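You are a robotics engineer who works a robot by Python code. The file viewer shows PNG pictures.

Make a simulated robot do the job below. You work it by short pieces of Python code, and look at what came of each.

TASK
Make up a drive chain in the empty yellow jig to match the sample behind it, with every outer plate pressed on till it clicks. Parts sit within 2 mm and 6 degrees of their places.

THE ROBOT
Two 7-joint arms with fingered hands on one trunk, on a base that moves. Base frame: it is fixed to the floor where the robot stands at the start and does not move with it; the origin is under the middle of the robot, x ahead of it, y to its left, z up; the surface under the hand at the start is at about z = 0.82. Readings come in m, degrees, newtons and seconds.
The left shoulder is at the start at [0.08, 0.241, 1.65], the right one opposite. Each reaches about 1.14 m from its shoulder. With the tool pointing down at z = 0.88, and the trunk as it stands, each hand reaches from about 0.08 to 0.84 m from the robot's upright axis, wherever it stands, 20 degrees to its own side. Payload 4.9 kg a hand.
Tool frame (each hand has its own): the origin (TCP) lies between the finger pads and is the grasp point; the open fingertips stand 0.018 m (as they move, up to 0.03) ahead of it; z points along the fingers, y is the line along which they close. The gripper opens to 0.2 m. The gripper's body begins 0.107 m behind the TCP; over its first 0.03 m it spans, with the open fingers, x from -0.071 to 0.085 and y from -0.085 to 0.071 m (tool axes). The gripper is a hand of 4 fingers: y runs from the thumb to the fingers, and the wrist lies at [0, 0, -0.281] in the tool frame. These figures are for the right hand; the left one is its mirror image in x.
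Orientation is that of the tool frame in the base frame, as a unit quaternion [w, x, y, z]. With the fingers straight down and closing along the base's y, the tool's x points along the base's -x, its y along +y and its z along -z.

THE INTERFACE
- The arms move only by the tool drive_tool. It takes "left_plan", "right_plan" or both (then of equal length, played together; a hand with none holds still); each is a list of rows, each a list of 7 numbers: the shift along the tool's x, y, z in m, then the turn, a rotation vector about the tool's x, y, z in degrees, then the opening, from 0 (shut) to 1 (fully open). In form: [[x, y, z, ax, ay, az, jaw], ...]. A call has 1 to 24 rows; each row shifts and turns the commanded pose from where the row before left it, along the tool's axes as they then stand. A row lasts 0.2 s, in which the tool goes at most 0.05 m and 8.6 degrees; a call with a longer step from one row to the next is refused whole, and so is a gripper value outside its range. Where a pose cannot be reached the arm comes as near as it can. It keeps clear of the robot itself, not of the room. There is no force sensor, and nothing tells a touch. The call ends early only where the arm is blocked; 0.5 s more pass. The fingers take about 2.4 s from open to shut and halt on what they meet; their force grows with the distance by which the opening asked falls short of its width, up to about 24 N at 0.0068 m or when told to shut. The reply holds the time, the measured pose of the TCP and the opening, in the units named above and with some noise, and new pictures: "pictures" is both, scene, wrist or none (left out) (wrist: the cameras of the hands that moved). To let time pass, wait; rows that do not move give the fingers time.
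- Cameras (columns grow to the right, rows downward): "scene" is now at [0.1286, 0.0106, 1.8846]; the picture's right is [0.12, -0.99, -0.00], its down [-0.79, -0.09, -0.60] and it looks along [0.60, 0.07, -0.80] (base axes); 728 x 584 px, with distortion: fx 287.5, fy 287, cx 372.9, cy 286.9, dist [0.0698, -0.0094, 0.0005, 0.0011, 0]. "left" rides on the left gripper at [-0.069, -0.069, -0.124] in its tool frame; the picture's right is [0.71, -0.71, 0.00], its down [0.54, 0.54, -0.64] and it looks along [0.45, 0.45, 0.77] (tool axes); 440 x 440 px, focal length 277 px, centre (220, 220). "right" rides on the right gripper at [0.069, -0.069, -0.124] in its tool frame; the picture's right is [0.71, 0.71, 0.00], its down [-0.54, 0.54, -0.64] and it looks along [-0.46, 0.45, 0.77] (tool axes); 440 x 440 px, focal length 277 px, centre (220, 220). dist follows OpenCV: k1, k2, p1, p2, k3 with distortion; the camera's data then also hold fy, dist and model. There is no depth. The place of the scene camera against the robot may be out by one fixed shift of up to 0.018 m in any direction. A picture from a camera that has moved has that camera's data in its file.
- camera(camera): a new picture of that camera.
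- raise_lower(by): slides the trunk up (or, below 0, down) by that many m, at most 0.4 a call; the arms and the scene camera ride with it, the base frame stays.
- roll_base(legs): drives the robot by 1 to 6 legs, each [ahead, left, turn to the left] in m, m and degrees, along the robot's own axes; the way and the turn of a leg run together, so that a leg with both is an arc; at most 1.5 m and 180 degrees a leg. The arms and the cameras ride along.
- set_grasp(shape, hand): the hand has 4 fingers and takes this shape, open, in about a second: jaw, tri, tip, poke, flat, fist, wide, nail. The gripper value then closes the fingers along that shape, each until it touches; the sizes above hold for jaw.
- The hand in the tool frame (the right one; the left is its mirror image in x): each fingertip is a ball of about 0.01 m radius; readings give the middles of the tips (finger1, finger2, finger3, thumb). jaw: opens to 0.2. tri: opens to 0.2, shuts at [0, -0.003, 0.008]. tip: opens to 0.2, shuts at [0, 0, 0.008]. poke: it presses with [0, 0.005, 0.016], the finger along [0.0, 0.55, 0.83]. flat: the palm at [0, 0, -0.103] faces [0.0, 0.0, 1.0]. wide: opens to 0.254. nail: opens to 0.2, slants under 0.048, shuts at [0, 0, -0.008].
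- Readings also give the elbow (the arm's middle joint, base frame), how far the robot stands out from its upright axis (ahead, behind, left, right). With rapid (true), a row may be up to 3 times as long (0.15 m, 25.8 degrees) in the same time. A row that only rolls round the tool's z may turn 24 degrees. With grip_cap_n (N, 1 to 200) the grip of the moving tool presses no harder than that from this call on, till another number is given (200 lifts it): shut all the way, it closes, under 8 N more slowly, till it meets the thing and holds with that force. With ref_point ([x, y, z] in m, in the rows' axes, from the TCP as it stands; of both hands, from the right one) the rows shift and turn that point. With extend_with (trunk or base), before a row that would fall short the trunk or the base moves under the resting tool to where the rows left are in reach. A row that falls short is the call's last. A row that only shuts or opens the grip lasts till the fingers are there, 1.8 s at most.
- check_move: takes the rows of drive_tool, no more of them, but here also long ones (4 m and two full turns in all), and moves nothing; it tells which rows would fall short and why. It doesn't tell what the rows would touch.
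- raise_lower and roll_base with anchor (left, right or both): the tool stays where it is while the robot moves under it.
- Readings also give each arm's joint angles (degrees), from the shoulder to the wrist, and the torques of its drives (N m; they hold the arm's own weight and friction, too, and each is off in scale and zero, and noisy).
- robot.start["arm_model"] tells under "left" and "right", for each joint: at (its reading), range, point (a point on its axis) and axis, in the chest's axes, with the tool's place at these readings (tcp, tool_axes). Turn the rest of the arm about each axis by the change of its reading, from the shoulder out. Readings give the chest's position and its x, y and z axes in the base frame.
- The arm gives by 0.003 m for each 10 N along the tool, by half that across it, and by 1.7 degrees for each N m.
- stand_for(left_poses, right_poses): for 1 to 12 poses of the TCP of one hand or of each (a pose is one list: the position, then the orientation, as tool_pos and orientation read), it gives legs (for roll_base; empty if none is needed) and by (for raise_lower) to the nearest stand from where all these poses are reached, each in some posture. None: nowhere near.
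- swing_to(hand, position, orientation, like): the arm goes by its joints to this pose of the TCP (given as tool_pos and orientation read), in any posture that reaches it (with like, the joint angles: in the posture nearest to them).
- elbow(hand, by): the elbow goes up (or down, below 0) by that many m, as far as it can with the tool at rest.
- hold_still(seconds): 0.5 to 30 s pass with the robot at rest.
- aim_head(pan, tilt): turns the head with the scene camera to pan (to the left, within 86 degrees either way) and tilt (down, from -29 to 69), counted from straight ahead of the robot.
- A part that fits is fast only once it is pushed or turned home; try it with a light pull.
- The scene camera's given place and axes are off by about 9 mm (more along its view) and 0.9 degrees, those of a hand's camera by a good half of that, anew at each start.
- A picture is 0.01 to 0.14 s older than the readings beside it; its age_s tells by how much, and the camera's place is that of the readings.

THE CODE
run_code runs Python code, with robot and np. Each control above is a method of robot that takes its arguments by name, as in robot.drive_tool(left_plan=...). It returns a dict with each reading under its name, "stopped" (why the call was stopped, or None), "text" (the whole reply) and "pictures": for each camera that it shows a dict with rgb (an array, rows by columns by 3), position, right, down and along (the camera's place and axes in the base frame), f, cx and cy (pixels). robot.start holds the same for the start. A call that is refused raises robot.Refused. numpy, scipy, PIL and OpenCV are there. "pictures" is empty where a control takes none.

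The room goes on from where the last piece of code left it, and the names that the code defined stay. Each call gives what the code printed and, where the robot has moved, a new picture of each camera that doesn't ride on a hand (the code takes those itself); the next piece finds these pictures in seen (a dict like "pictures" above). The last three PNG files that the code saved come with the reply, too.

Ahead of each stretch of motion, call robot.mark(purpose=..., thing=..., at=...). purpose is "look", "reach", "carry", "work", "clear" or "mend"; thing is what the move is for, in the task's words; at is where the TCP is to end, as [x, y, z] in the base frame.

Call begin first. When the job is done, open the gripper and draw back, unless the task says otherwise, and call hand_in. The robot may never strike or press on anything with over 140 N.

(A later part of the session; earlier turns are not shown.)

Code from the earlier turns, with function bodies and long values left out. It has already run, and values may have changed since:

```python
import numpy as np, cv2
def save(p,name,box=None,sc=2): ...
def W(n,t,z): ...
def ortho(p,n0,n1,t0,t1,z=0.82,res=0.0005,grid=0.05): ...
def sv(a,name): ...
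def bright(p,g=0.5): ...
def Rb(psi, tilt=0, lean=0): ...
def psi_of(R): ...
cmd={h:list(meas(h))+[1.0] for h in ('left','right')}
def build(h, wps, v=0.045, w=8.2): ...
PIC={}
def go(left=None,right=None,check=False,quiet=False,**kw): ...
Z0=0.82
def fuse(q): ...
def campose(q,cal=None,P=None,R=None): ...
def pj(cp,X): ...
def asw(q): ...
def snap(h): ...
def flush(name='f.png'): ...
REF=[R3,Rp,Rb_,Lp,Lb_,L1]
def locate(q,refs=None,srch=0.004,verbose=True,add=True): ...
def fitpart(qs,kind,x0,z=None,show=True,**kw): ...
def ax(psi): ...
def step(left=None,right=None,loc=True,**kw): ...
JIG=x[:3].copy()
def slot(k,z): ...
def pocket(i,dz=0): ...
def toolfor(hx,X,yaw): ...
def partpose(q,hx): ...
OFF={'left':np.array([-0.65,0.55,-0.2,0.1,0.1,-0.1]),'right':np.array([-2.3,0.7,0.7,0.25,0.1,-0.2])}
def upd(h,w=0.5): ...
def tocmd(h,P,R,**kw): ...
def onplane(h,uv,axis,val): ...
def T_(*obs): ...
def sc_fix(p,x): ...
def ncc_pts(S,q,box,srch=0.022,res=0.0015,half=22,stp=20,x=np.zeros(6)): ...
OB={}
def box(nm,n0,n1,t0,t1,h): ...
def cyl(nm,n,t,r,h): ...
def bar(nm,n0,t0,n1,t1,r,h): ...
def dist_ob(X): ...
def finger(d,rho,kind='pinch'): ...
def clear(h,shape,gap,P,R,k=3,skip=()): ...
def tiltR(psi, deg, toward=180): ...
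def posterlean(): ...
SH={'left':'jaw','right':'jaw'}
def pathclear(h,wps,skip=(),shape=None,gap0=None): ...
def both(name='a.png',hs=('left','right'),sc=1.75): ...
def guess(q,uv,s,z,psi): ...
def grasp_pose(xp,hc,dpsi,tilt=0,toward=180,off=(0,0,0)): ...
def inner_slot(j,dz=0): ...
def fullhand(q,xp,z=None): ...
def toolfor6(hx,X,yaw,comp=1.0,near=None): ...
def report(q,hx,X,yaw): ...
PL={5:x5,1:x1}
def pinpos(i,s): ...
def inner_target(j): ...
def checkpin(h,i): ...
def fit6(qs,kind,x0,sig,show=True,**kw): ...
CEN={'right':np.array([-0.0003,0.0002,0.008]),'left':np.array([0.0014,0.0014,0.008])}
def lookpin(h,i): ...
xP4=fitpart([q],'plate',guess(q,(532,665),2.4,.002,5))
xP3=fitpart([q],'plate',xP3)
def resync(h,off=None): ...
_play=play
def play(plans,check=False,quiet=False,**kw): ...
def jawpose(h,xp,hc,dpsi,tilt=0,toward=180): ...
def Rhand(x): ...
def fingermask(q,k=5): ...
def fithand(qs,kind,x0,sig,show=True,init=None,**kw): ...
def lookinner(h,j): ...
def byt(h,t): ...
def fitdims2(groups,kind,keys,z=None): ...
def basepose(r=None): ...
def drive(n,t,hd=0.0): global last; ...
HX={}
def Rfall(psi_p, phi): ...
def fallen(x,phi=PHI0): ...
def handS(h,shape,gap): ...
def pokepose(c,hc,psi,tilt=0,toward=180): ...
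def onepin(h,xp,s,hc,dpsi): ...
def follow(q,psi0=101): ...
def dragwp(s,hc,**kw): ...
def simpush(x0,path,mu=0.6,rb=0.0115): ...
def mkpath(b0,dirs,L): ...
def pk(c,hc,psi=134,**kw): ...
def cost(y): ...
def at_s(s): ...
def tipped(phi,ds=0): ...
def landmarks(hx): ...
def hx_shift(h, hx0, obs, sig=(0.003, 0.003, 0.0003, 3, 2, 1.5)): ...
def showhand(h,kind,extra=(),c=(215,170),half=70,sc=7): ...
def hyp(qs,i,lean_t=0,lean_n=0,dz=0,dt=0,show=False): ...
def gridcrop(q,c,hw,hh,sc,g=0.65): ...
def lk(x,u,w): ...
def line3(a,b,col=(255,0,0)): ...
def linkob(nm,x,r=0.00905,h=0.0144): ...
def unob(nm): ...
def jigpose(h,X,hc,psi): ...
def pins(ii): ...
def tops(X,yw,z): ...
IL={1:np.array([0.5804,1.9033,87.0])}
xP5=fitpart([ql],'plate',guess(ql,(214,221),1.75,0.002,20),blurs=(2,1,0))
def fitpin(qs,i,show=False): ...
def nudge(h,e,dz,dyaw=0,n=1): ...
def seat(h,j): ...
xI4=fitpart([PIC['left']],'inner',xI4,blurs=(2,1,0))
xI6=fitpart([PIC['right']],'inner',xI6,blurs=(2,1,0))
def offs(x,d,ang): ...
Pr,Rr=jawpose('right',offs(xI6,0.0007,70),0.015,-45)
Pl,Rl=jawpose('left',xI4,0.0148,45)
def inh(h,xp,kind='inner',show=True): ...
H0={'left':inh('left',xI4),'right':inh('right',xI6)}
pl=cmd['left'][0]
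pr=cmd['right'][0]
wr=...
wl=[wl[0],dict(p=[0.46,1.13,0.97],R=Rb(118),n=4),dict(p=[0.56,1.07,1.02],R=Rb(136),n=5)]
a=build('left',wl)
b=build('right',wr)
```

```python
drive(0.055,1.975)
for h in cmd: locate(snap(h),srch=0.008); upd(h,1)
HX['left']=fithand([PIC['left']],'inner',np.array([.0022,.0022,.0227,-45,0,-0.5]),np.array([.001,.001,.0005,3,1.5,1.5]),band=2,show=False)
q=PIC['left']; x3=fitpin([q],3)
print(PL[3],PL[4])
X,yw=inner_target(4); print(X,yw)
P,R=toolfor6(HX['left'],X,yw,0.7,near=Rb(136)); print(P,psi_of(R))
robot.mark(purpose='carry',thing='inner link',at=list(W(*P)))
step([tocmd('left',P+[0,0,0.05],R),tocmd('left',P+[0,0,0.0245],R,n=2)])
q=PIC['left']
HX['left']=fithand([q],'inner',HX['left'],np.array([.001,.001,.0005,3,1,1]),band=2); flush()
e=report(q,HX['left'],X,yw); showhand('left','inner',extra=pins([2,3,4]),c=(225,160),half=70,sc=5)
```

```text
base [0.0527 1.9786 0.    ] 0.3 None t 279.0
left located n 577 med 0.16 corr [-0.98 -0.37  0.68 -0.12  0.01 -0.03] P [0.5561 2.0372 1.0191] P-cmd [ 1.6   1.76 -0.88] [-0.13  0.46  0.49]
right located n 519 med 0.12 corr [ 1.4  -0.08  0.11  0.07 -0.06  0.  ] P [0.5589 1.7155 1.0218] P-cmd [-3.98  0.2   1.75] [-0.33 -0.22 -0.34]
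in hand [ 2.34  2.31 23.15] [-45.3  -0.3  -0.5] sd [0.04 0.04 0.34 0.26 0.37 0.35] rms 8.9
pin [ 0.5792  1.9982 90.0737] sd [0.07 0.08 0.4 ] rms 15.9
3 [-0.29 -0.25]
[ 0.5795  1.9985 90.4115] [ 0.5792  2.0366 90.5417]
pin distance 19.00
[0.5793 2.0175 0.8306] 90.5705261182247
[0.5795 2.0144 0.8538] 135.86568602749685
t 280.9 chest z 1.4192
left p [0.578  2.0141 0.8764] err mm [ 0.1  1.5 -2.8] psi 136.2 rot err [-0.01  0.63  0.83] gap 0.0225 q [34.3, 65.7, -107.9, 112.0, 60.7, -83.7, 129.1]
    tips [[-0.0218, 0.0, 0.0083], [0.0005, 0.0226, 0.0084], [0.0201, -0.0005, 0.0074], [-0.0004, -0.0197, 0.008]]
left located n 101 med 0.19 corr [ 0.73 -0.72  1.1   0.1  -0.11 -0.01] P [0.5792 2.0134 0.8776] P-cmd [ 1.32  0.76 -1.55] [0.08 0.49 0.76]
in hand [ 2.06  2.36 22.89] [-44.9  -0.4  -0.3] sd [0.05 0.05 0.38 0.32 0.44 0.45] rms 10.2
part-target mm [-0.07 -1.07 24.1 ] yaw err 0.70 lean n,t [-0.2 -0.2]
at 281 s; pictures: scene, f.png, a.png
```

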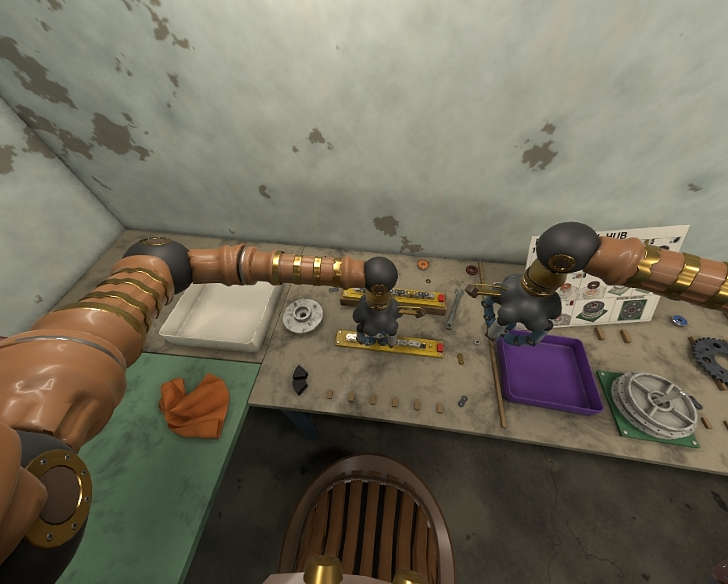

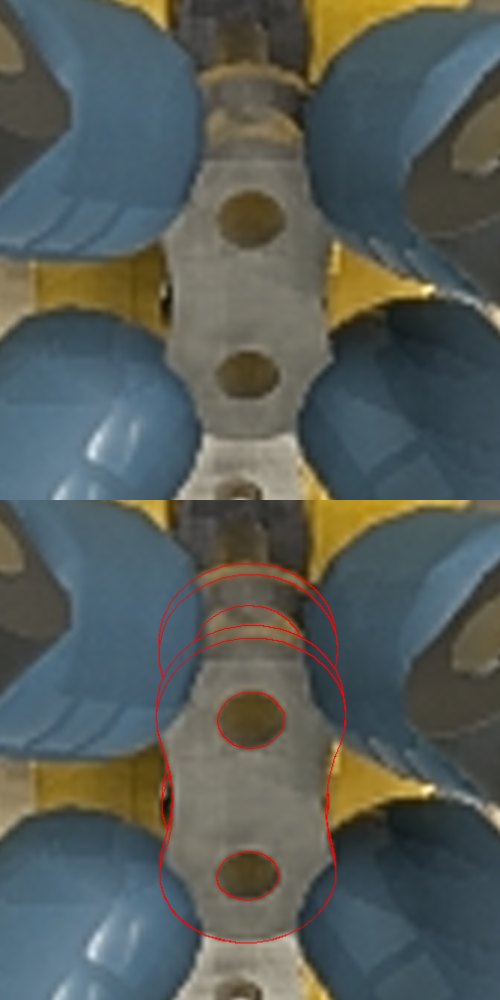

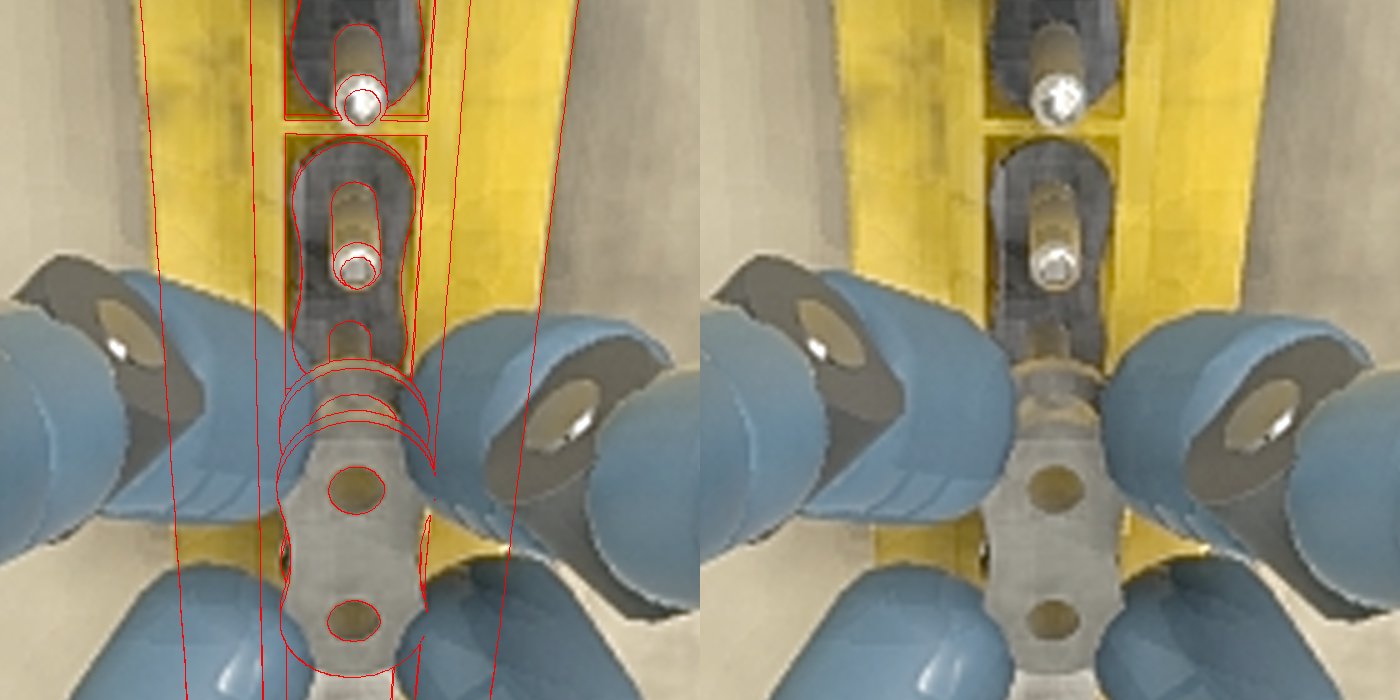

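```python
step(nudge('left',e-[0.00015,-0.0001,0],-0.0025,0.6))
e=report(PIC['left'],HX['left'],X,yw)
if np.linalg.norm(e[:2])<0.0006:
    step([dict(p=cmd['left'][0]-np.r_[e[:2],0]*0.5+[0,0,-0.010],n=4)])
    q=PIC['left']; hx=fithand([q],'inner',HX['left'],np.array([.002,.002,.002,3,3,3]),band=2,show=False)
    e=report(q,HX['left'],X,yw)
showhand('left','inner',extra=pins([2,3,4]),c=(225,170),half=60,sc=5)
```

```text
t 281.6 chest z 1.4192
left p [0.5784 2.0152 0.875 ] err mm [ 0.3  1.7 -1.7] psi 135.2 rot err [0.11 0.62 0.46] gap 0.0225 q [34.2, 65.7, -108.1, 111.7, 60.7, -83.5, 128.1]
    tips [[-0.0218, 0.0, 0.0083], [0.0005, 0.0226, 0.0084], [0.0201, -0.0005, 0.0074], [-0.0004, -0.0197, 0.008]]
left located n 137 med 0.17 corr [ 1.03 -0.54  0.55  0.03 -0.03  0.1 ] P [0.5799 2.014  0.8755] P-cmd [ 1.77  0.45 -1.15] [0.14 0.57 0.54]
part-target mm [ 0.61 -0.39 22.  ] yaw err -0.12 lean n,t [-0.1 -0.3]
at 282 s; pictures: scene, a.png
```

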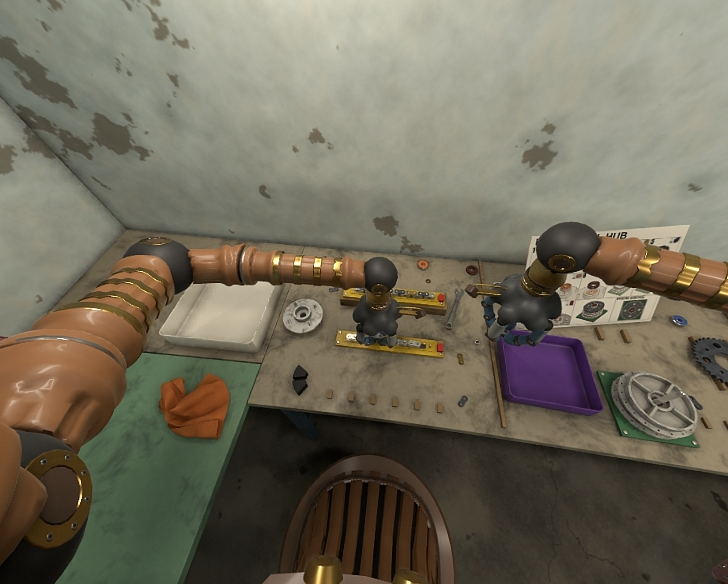

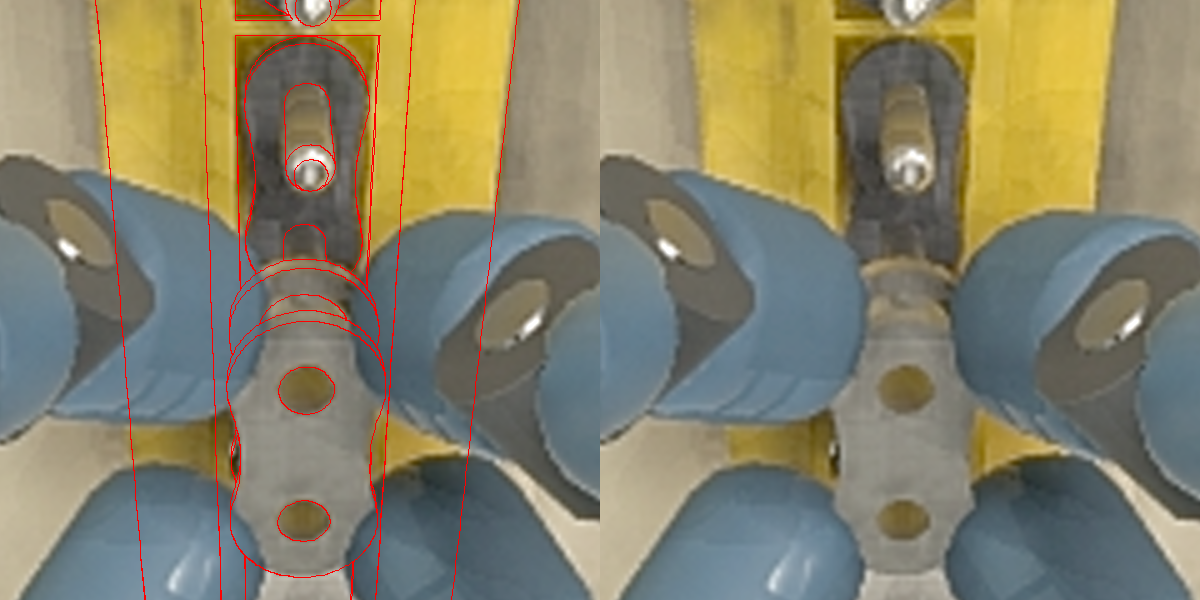

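```python
step([dict(p=cmd['left'][0]+[-0.0003,0.0003,-0.001]),dict(p=cmd['left'][0]+[-0.0003,0.0003,-0.010],n=3)])
q=PIC['left']; hx=fithand([q],'inner',HX['left'],np.array([.002,.002,.002,3,3,3]),band=2,show=False)
e=report(q,HX['left'],X,yw); showhand('left','inner',extra=pins([2,3,4]),c=(225,170),half=60,sc=5)
```

```text
t 282.7 chest z 1.4192
left p [0.5786 2.015  0.8643] err mm [ 0.8  1.1 -2.4] psi 135.2 rot err [0.11 0.62 0.46] gap 0.0224 q [34.2, 65.0, -108.7, 110.8, 60.0, -82.9, 127.6]
    tips [[-0.0218, 0.0, 0.0083], [0.0, 0.0222, 0.0075], [0.0201, -0.0005, 0.0074], [-0.0004, -0.0197, 0.008]]
left located n 170 med 0.23 corr [ 0.75 -0.65  1.05  0.06  0.04  0.09] P [0.5805 2.0144 0.8651] P-cmd [ 2.66  0.48 -1.58] [0.2  0.65 0.55]
in hand [ 2.    2.01 22.45] [-45.8   0.6  -0.5] sd [0.05 0.06 0.43 0.34 0.75 0.48] rms 8.4
part-target mm [ 1.16 -0.04 11.58] yaw err -0.10 lean n,t [-0.  -0.3]
at 283 s; pictures: scene, a.png
```

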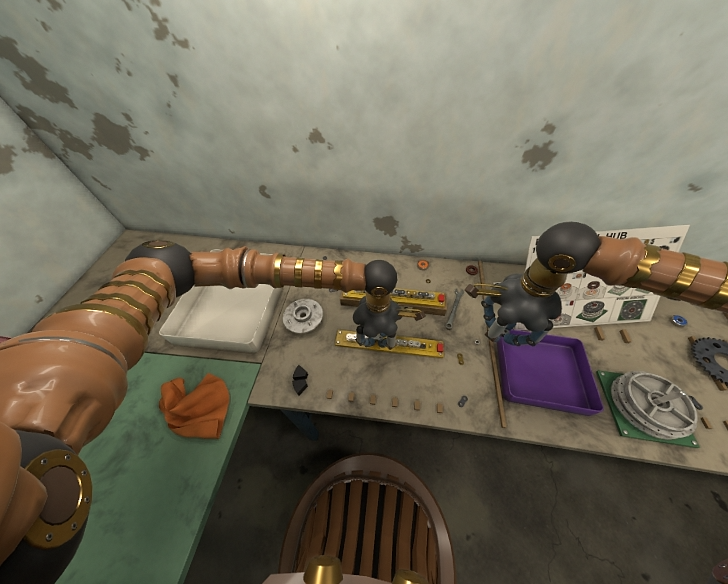

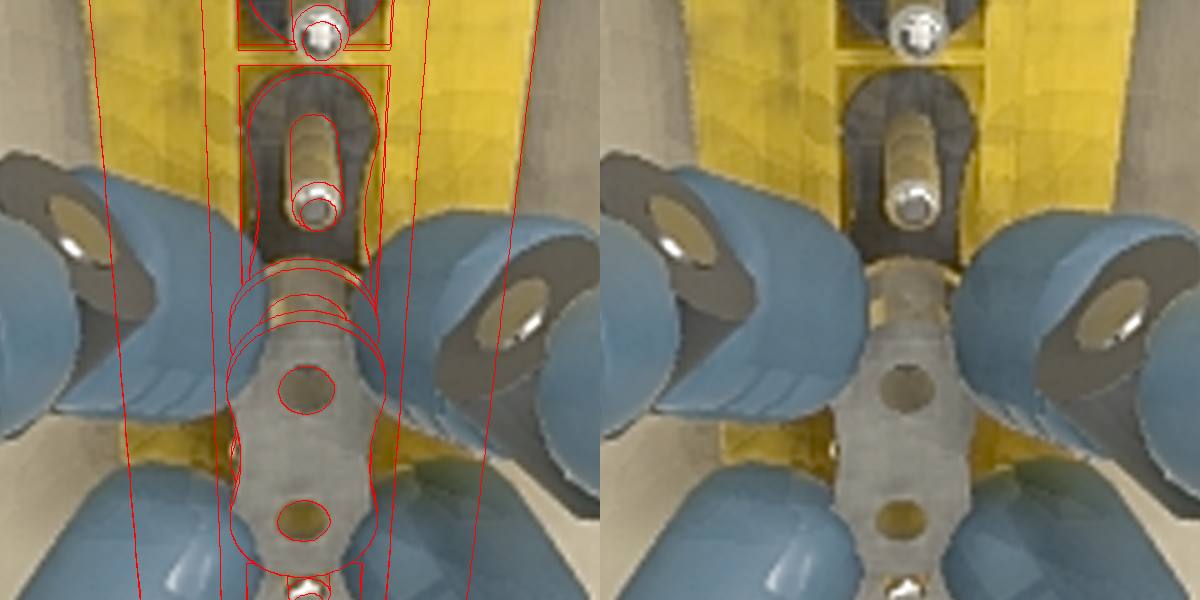

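```python
step([dict(p=cmd['left'][0]+[-0.0008,0,-0.003]),dict(p=cmd['left'][0]+[-0.0009,0,-0.0103],n=3),dict(n=1),dict(g=0.19,n=3)])
seat('left',4); x3=fitpin([PIC['left']],3)
```

```text
t 285.3 chest z 1.4192
left p [0.5791 2.0158 0.8543] err mm [ 2.2  1.9 -2.1] psi 135.2 rot err [0.11 0.62 0.46] gap 0.0374 q [34.3, 64.3, -109.3, 110.2, 59.1, -82.4, 127.4]
    tips [[-0.0296, 0.0, 0.0085], [0.0006, 0.029, 0.008], [0.0291, -0.0004, 0.008], [0.0, -0.0289, 0.0079]]
left located n 77 med 0.28 corr [-0.13 -0.88  0.86  0.03  0.02  0.07] P [0.5791 2.0141 0.8555] P-cmd [ 2.18  0.26 -0.91] [0.13 0.59 0.51]
inner [0.5792 2.0169 0.8308] yaw, lean n,t [89.9 -0.4 -0.5] sd [0.12 0.19 0.2  0.29 0.49 0.46] rms 12.2
[-0.0907 -0.6444  0.1997]
pin [ 0.5794  1.9979 91.1966] sd [0.07 0.08 0.38] rms 14.1
3 [-0.15 -0.59]
at 285 s; pictures: scene, a.png
```

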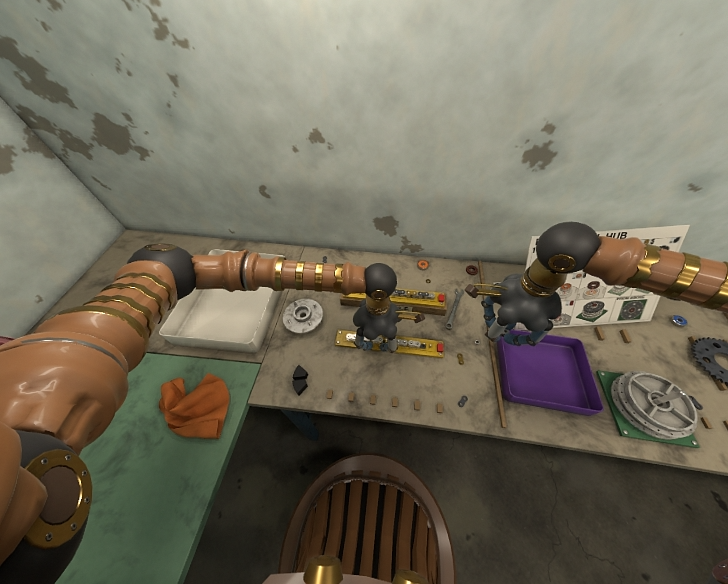

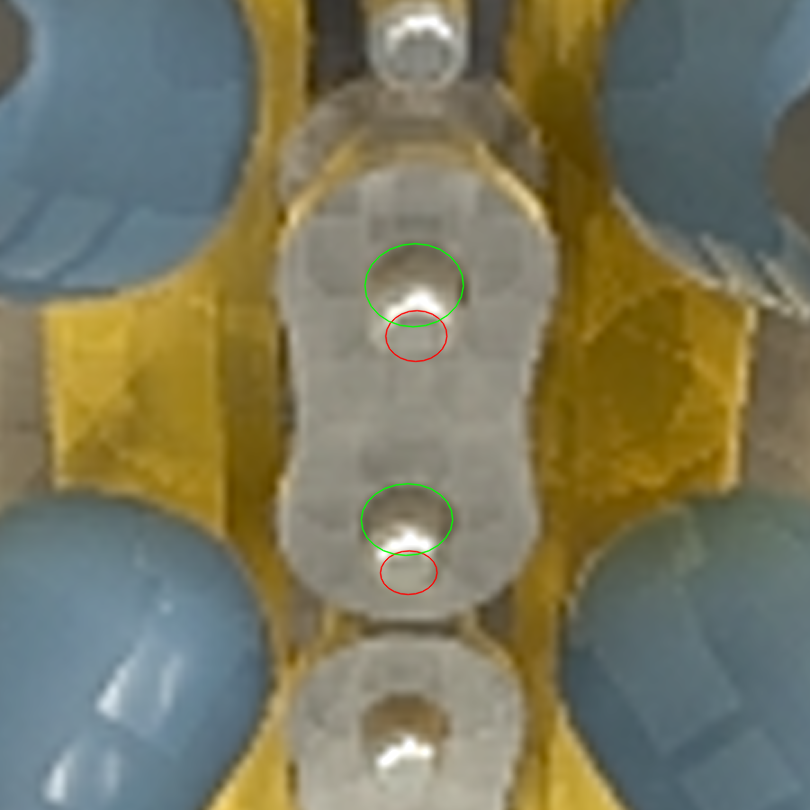

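```python
q=PIC['left']
def fitinner(qs,j,show=False):
    X=inner_slot(j); x=fitpart(qs,'inner',IL.get(j,np.r_[X[:2],JIG[2]]),z=X[2],show=show,blurs=(0.8,0)); print(j,((x[:2]-X[:2])*1e3).round(2)); return x
x2i=fitinner([q],2,True); x2=fitpin([q],2,True); flush()
PL[3]=np.r_[x3[0],(x3[1]+PL[3][1])/2,x3[2]]
save(q,'a.png')
```

```text
inner [ 0.5801  1.9416 90.1437] sd [0.03 0.04 0.18] rms 15.5
2 [-0.    0.36]
pin [ 0.58    1.9605 89.5566] sd [0.05 0.05 0.31] rms 14.5
2 [0.15 0.14]
at 285 s; pictures: f.png, a.png
```

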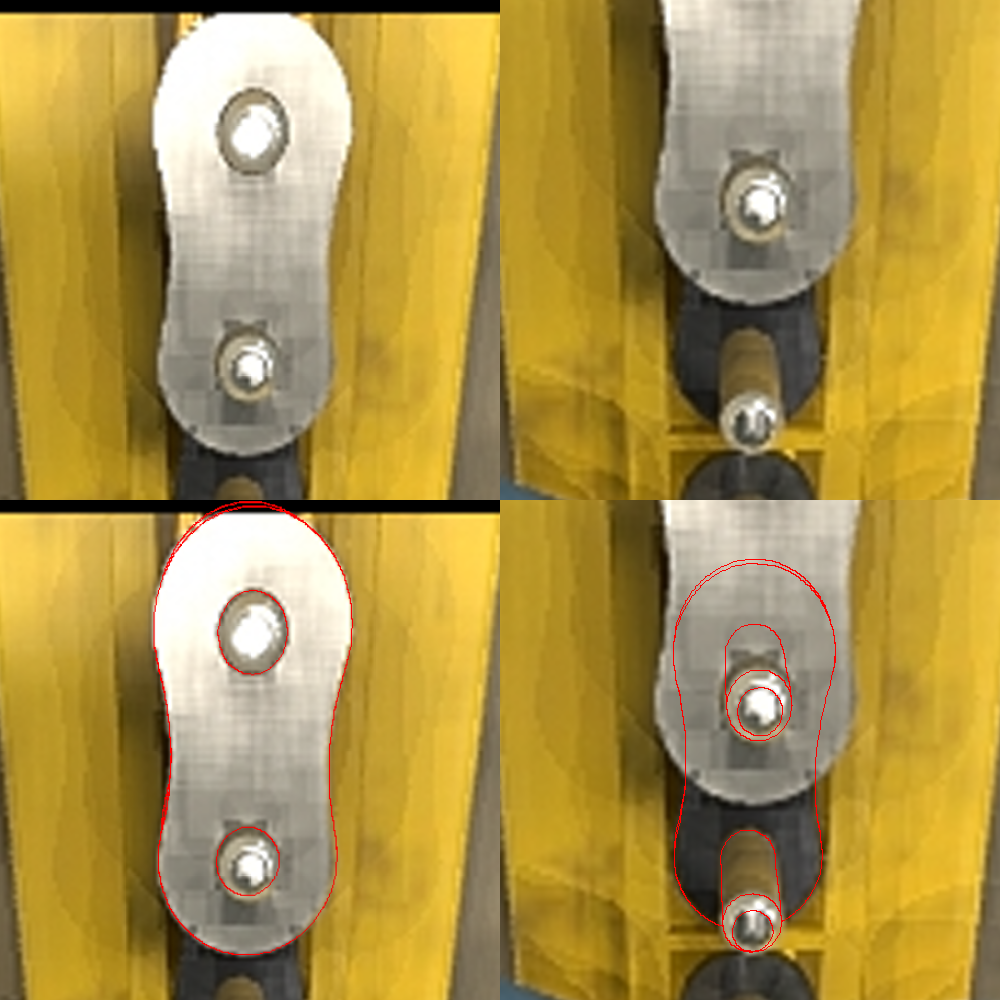

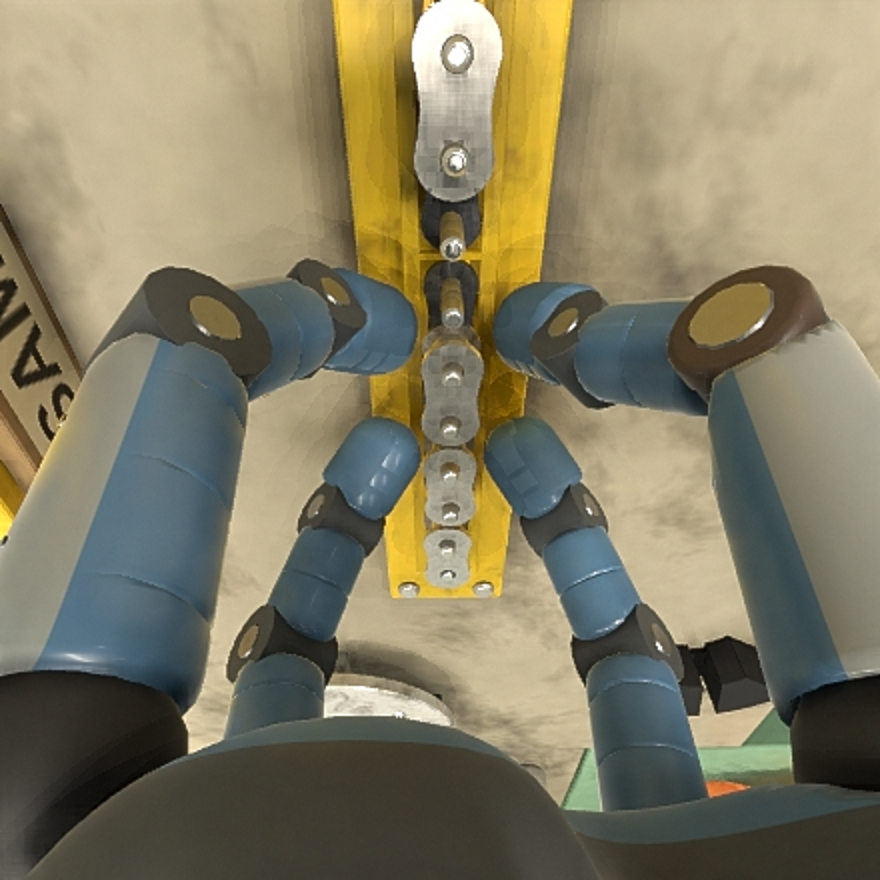

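```python
import inspect
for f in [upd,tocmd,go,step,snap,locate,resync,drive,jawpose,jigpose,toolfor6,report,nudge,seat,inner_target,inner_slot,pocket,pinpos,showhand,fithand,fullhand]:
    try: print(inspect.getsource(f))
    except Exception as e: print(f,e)
print(cmd); print(OFF); print(HX); print(PL); print(IL); print(SH)
```

```text
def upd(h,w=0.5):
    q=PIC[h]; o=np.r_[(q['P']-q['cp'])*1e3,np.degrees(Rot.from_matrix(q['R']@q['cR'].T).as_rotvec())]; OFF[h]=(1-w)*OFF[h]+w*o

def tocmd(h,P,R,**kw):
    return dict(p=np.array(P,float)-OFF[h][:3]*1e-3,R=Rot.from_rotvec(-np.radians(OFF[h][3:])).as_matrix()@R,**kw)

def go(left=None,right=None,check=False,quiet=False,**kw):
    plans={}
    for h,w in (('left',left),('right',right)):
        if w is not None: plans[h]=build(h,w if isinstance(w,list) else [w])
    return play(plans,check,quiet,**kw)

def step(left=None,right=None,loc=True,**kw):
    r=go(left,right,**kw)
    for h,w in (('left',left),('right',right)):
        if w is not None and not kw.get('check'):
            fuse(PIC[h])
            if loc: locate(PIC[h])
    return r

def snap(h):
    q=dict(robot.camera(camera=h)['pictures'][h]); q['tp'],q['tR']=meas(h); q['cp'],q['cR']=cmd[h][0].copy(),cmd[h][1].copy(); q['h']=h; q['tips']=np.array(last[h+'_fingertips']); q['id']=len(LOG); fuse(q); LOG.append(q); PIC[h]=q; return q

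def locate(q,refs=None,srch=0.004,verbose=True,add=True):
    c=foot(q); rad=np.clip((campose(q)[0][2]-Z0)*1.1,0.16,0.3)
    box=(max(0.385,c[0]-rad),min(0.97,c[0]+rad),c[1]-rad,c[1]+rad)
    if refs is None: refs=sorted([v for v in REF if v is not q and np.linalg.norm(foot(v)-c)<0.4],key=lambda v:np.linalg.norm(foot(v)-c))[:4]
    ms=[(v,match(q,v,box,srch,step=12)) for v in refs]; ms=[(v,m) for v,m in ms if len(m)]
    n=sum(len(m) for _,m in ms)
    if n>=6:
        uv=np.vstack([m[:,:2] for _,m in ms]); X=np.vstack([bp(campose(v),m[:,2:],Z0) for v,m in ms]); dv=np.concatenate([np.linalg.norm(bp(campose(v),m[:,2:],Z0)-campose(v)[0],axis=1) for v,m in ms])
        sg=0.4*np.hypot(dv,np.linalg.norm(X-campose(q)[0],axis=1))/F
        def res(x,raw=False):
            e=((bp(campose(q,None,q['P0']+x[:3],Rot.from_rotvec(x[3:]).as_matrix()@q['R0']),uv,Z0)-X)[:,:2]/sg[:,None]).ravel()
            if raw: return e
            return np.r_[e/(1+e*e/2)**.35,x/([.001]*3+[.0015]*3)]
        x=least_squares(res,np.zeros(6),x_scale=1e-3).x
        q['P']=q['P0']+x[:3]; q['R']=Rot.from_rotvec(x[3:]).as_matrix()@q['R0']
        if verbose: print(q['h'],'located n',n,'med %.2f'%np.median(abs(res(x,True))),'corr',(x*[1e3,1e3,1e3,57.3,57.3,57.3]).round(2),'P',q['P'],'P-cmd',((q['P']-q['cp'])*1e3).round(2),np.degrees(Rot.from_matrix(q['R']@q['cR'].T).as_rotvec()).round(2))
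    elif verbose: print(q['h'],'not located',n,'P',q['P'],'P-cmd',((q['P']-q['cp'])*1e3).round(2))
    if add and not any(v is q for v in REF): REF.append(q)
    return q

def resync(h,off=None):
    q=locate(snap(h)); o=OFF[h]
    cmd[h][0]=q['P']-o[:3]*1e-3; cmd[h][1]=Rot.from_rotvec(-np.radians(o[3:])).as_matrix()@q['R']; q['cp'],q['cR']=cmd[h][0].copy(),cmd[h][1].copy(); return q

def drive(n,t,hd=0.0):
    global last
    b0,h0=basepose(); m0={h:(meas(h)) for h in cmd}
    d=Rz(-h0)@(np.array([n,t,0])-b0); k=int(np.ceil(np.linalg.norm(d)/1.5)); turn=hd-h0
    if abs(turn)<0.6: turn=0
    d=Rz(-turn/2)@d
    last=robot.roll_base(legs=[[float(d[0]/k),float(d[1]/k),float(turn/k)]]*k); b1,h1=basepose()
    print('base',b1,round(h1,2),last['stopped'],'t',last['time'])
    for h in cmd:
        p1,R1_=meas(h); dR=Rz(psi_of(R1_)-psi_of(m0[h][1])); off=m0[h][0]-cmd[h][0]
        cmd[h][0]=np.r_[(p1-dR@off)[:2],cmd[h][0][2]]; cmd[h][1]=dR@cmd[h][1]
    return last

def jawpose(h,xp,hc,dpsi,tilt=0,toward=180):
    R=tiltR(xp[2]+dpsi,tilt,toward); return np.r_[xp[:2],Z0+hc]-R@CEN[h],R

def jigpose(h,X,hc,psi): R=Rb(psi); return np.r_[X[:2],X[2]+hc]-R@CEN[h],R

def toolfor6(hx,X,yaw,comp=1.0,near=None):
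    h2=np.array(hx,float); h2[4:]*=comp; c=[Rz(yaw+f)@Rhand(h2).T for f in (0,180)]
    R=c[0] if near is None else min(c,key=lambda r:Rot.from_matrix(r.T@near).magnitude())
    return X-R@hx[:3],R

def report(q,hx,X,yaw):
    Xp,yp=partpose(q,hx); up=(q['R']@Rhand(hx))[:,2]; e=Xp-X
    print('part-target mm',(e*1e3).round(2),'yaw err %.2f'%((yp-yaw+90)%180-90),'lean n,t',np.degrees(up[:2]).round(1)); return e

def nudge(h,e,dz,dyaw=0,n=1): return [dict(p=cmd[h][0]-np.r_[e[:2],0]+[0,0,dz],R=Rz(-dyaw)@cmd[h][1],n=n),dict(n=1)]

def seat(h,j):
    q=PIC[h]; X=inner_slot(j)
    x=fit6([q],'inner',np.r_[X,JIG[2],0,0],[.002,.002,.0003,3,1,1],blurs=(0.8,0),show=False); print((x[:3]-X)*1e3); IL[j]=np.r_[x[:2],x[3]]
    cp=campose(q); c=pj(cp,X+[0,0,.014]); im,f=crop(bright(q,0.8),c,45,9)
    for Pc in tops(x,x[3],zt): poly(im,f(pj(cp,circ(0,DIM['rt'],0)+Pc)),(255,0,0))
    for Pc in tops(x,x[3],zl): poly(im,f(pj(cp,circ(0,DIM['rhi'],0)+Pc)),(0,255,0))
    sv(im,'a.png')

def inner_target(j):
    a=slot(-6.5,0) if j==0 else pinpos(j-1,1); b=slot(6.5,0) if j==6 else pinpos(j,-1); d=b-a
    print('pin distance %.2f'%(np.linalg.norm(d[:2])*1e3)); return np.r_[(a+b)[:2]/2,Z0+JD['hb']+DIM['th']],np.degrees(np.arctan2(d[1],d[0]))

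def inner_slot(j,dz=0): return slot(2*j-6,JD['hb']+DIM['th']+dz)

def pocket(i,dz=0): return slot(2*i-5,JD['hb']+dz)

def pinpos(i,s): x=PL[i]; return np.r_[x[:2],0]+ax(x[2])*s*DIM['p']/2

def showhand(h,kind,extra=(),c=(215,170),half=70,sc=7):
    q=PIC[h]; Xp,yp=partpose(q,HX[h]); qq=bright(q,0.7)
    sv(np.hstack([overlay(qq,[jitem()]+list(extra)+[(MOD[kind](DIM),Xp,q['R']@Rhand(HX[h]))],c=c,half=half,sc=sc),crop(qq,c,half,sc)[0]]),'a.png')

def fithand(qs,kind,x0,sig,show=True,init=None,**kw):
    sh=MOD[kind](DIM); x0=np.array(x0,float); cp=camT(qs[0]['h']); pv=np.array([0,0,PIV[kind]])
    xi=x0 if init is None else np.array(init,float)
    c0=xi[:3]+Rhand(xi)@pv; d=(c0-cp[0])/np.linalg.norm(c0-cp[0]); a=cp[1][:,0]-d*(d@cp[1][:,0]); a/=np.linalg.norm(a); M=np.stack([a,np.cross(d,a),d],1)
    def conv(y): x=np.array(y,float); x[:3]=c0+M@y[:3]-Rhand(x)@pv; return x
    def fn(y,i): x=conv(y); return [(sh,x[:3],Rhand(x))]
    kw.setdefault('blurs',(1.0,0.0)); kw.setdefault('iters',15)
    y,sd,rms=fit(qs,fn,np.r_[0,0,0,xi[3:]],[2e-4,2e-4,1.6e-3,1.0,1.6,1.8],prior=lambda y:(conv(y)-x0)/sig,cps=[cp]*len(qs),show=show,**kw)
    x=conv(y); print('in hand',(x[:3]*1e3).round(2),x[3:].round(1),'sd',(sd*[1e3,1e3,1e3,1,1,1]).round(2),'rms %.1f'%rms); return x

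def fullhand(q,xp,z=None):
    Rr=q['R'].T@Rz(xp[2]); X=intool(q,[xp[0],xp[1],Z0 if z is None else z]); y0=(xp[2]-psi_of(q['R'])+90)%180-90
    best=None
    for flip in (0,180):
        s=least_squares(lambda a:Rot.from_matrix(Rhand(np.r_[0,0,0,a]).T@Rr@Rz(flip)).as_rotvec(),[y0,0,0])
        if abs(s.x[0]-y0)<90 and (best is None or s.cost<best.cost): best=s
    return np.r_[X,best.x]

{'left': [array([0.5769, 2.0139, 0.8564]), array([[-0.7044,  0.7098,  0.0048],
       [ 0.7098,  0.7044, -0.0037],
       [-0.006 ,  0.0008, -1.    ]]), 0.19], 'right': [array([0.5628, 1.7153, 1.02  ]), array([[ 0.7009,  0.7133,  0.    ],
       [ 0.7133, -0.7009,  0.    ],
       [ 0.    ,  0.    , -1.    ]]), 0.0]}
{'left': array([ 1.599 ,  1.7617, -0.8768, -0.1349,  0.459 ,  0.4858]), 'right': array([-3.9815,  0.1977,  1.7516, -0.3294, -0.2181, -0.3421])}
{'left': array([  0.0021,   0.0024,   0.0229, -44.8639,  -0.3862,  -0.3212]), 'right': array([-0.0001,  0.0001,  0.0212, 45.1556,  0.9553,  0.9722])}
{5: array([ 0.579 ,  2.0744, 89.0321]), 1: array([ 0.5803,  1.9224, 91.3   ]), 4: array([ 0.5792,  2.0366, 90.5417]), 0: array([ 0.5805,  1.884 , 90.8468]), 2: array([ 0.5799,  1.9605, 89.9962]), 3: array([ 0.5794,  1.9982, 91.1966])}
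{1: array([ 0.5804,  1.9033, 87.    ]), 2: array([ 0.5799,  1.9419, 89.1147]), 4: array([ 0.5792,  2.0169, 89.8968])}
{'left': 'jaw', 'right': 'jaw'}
at 285 s; pictures: none, as the robot has not moved
```

```python
def nearest(c,k=4,hmax=0.4):
    o=[]
    for v in REF:
        cp=campose(v); uv=pj(cp,np.array([c[0],c[1],Z0])); d=np.linalg.norm(cp[0]-[c[0],c[1],Z0])
        if 15<uv[0]<425 and 15<uv[1]<425 and ((np.array([c[0],c[1],Z0])-cp[0])@cp[1][:,2]>0): o.append((d,v['id'],v['h'],uv.round(0)))
    return sorted(o,key=lambda x:x[0])[:k]
for nm,c in dict(P3=xP3,P4=xP4,G=(0.5601,1.7629),P2=(0.434,1.765),P5=xP5,P6=(0.598,0.753),I5=(0.468,0.984)).items(): print(nm,c,nearest(c,6))
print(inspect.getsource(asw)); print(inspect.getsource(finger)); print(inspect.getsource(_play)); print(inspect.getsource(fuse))
for k,v in OB.items(): print(k,[round(float(x),4) if not isinstance(x,str) else x for x in v])
```

```text
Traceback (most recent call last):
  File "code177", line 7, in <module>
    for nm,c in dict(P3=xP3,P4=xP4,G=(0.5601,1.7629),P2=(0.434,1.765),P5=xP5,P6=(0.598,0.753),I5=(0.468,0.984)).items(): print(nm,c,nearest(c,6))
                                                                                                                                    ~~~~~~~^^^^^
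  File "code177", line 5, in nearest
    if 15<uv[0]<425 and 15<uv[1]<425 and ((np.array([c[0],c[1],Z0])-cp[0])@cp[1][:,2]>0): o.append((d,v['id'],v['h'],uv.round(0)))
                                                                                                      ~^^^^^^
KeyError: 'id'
at 285 s; pictures: none, as the robot has not moved
```

```python
def nearest(c,k=4):
    o=[]
    for i,v in enumerate(REF):
        cp=campose(v); uv=pj(cp,np.array([c[0],c[1],Z0])); d=np.linalg.norm(cp[0]-[c[0],c[1],Z0])
        if 15<uv[0]<425 and 15<uv[1]<425 and ((np.array([c[0],c[1],Z0])-cp[0])@cp[1][:,2]>0): o.append((round(float(d),3),i,v['h']))
    return sorted(o,key=lambda x:x[0])[:k]
for nm,c in dict(P3=xP3,P4=xP4,G=(0.5601,1.7629),P2=(0.434,1.765),P5=xP5,P6=(0.598,0.753),I5=(0.468,0.984)).items(): print(nm,c,nearest(c,6))
for k,v in OB.items(): print(k,[round(float(x),4) if not isinstance(x,str) else x for x in v])
```

```text
P3 [  0.764    2.1938 107.905 ] [(0.172, 24, 'left'), (0.173, 26, 'left'), (0.217, 22, 'left'), (0.296, 47, 'left'), (0.319, 30, 'left'), (0.32, 46, 'left')]
P4 [ 0.899   2.2569 10.2177] [(0.237, 24, 'left'), (0.238, 26, 'left'), (0.271, 22, 'left'), (0.335, 47, 'left'), (0.343, 48, 'left'), (0.354, 46, 'left')]
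G (0.5601, 1.7629) [(0.172, 94, 'right'), (0.172, 96, 'right'), (0.187, 98, 'right'), (0.187, 100, 'right'), (0.188, 92, 'right'), (0.197, 103, 'right')]
P2 (0.434, 1.765) [(0.18, 94, 'right'), (0.182, 96, 'right'), (0.191, 7, 'right'), (0.191, 8, 'right'), (0.196, 92, 'right'), (0.205, 90, 'right')]
P5 [ 0.5276  1.1737 22.9068] [(0.167, 119, 'left'), (0.167, 121, 'left'), (0.181, 123, 'left'), (0.195, 117, 'left'), (0.225, 146, 'left'), (0.226, 144, 'left')]
P6 (0.598, 0.753) [(0.248, 74, 'left'), (0.268, 72, 'left'), (0.273, 70, 'left'), (0.274, 68, 'left'), (0.291, 66, 'left'), (0.304, 80, 'left')]
I5 (0.468, 0.984) [(0.381, 70, 'left'), (0.382, 68, 'left'), (0.39, 63, 'left'), (0.39, 65, 'left'), (0.394, 66, 'left'), (0.395, 74, 'left')]
jig ['b', 0.553, 0.607, 1.812, 2.146, 0.012]
red ['b', 0.566, 0.596, 1.814, 1.833, 0.021]
chain ['b', 0.57, 0.59, 1.852, 2.108, 0.034]
sample ['b', 0.705, 0.766, 1.805, 2.16, 0.041]
schain ['b', 0.731, 0.753, 1.81, 2.113, 0.065]
carrier ['c', 0.645, 2.268, 0.645, 2.268, 0.066, 0.03]
carrierhub ['c', 0.645, 2.268, 0.645, 2.268, 0.05, 0.052]
damp1 ['c', 0.82, 2.283, 0.82, 2.283, 0.04, 0.028]
damp2 ['c', 0.435, 2.228, 0.435, 2.228, 0.04, 0.028]
wtray ['b', 0.51, 0.89, 2.365, 2.62, 0.06]
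orange ['c', 0.917, 1.88, 0.917, 1.88, 0.019, 0.015]
dring ['c', 0.915, 1.7, 0.915, 1.7, 0.022, 0.01]
wrench ['c', 0.668, 1.793, 0.815, 1.755, 0.009, 0.005]
nut0 ['c', 0.622, 1.712, 0.622, 1.712, 0.008, 0.008]
wood0 ['b', 0.396, 0.422, 1.825, 1.843, 0.011]
wood1 ['b', 0.396, 0.422, 1.8855, 1.9035, 0.011]
wood2 ['b', 0.396, 0.422, 1.946, 1.964, 0.011]
wood3 ['b', 0.396, 0.422, 2.0065, 2.0245, 0.011]
wood4 ['b', 0.396, 0.422, 2.067, 2.085, 0.011]
wood5 ['b', 0.396, 0.422, 2.1275, 2.1455, 0.011]
div1 ['b', 0.388, 0.96, 1.662, 1.673, 0.012]
ptray ['b', 0.452, 0.652, 1.44, 1.657, 0.051]
hub ['c', 0.5, 1.31, 0.5, 1.31, 0.072, 0.062]
hubbase ['b', 0.415, 0.58, 1.227, 1.395, 0.012]
hubshaft ['c', 0.5, 1.31, 0.5, 1.31, 0.008, 0.13]
bl1 ['b', 0.68, 0.725, 1.27, 1.282, 0.016]
bl2 ['b', 0.68, 0.725, 1.339, 1.351, 0.016]
sprocket ['c', 0.652, 1.053, 0.652, 1.053, 0.079, 0.02]
blue ['c', 0.778, 1.1, 0.778, 1.1, 0.018, 0.016]
damp3 ['c', 0.9, 1.08, 0.9, 1.08, 0.042, 0.028]
nut1.08 ['c', 0.528, 1.08, 0.528, 1.08, 0.008, 0.009]
gw1.08 ['c', 0.479, 1.08, 0.479, 1.08, 0.012, 0.012]
nut1.03 ['c', 0.528, 1.033, 0.528, 1.033, 0.008, 0.009]
gw1.03 ['c', 0.479, 1.033, 0.479, 1.033, 0.012, 0.012]
st1.18 ['b', 0.465, 0.488, 1.1735, 1.1815, 0.01]
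st1.13 ['b', 0.466, 0.489, 1.1255, 1.1338, 0.01]
rednut ['c', 0.418, 1.052, 0.418, 1.052, 0.011, 0.022]
div2 ['b', 0.395, 0.965, 0.945, 0.9562, 0.012]
damp4 ['c', 0.73, 0.875, 0.73, 0.875, 0.036, 0.028]
pulley ['c', 0.612, 0.855, 0.612, 0.855, 0.058, 0.042]
disc ['c', 0.465, 0.857, 0.465, 0.857, 0.059, 0.024]
ramp ['c', 0.693, 0.705, 0.693, 0.705, 0.057, 0.022]
ramphub ['c', 0.693, 0.705, 0.693, 0.705, 0.013, 0.034]
ring ['c', 0.548, 0.747, 0.548, 0.747, 0.015, 0.012]
sl1 ['c', 0.4875, 0.7485, 0.4875, 0.7485, 0.0115, 0.032]
gw3 ['c', 0.4272, 0.7483, 0.4272, 0.7483, 0.0155, 0.011]
bbase ['b', 0.46, 0.598, 0.55, 0.688, 0.008]
shaft ['c', 0.53, 0.62, 0.53, 0.62, 0.008, 0.14]
g4 ['c', 0.682, 0.58, 0.682, 0.58, 0.016, 0.022]
sl2 ['c', 0.707, 0.533, 0.707, 0.533, 0.012, 0.036]
g5 ['c', 0.633, 0.47, 0.633, 0.47, 0.011, 0.024]
g6 ['c', 0.575, 0.5, 0.575, 0.5, 0.013, 0.012]
n7 ['c', 0.585, 0.432, 0.585, 0.432, 0.023, 0.012]
rollers ['b', 0.417, 0.535, 0.4, 0.511, 0.013]
rtray ['b', 0.63, 0.727, 0.23, 0.388, 0.022]
nutx ['c', 0.9034, 0.9213, 0.9034, 0.9213, 0.009, 0.009]
at 285 s; pictures: none, as the robot has not moved
```

```python
sv(ortho(asw(bright(REF[24],0.7)),0.66,0.97,2.0,2.38,z=Z0,res=0.0004),'a.png')
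sv(ortho(asw(bright(REF[94],0.7)),0.38,0.72,1.62,1.92,z=Z0,res=0.0004),'b.png')
sv(cv2.resize(robot.camera(camera='scene')['pictures']['scene']['rgb'],None,fx=1.6,fy=1.6,interpolation=cv2.INTER_CUBIC),'c.png')
```

```text
at 285 s; pictures: a.png, b.png, c.png
```

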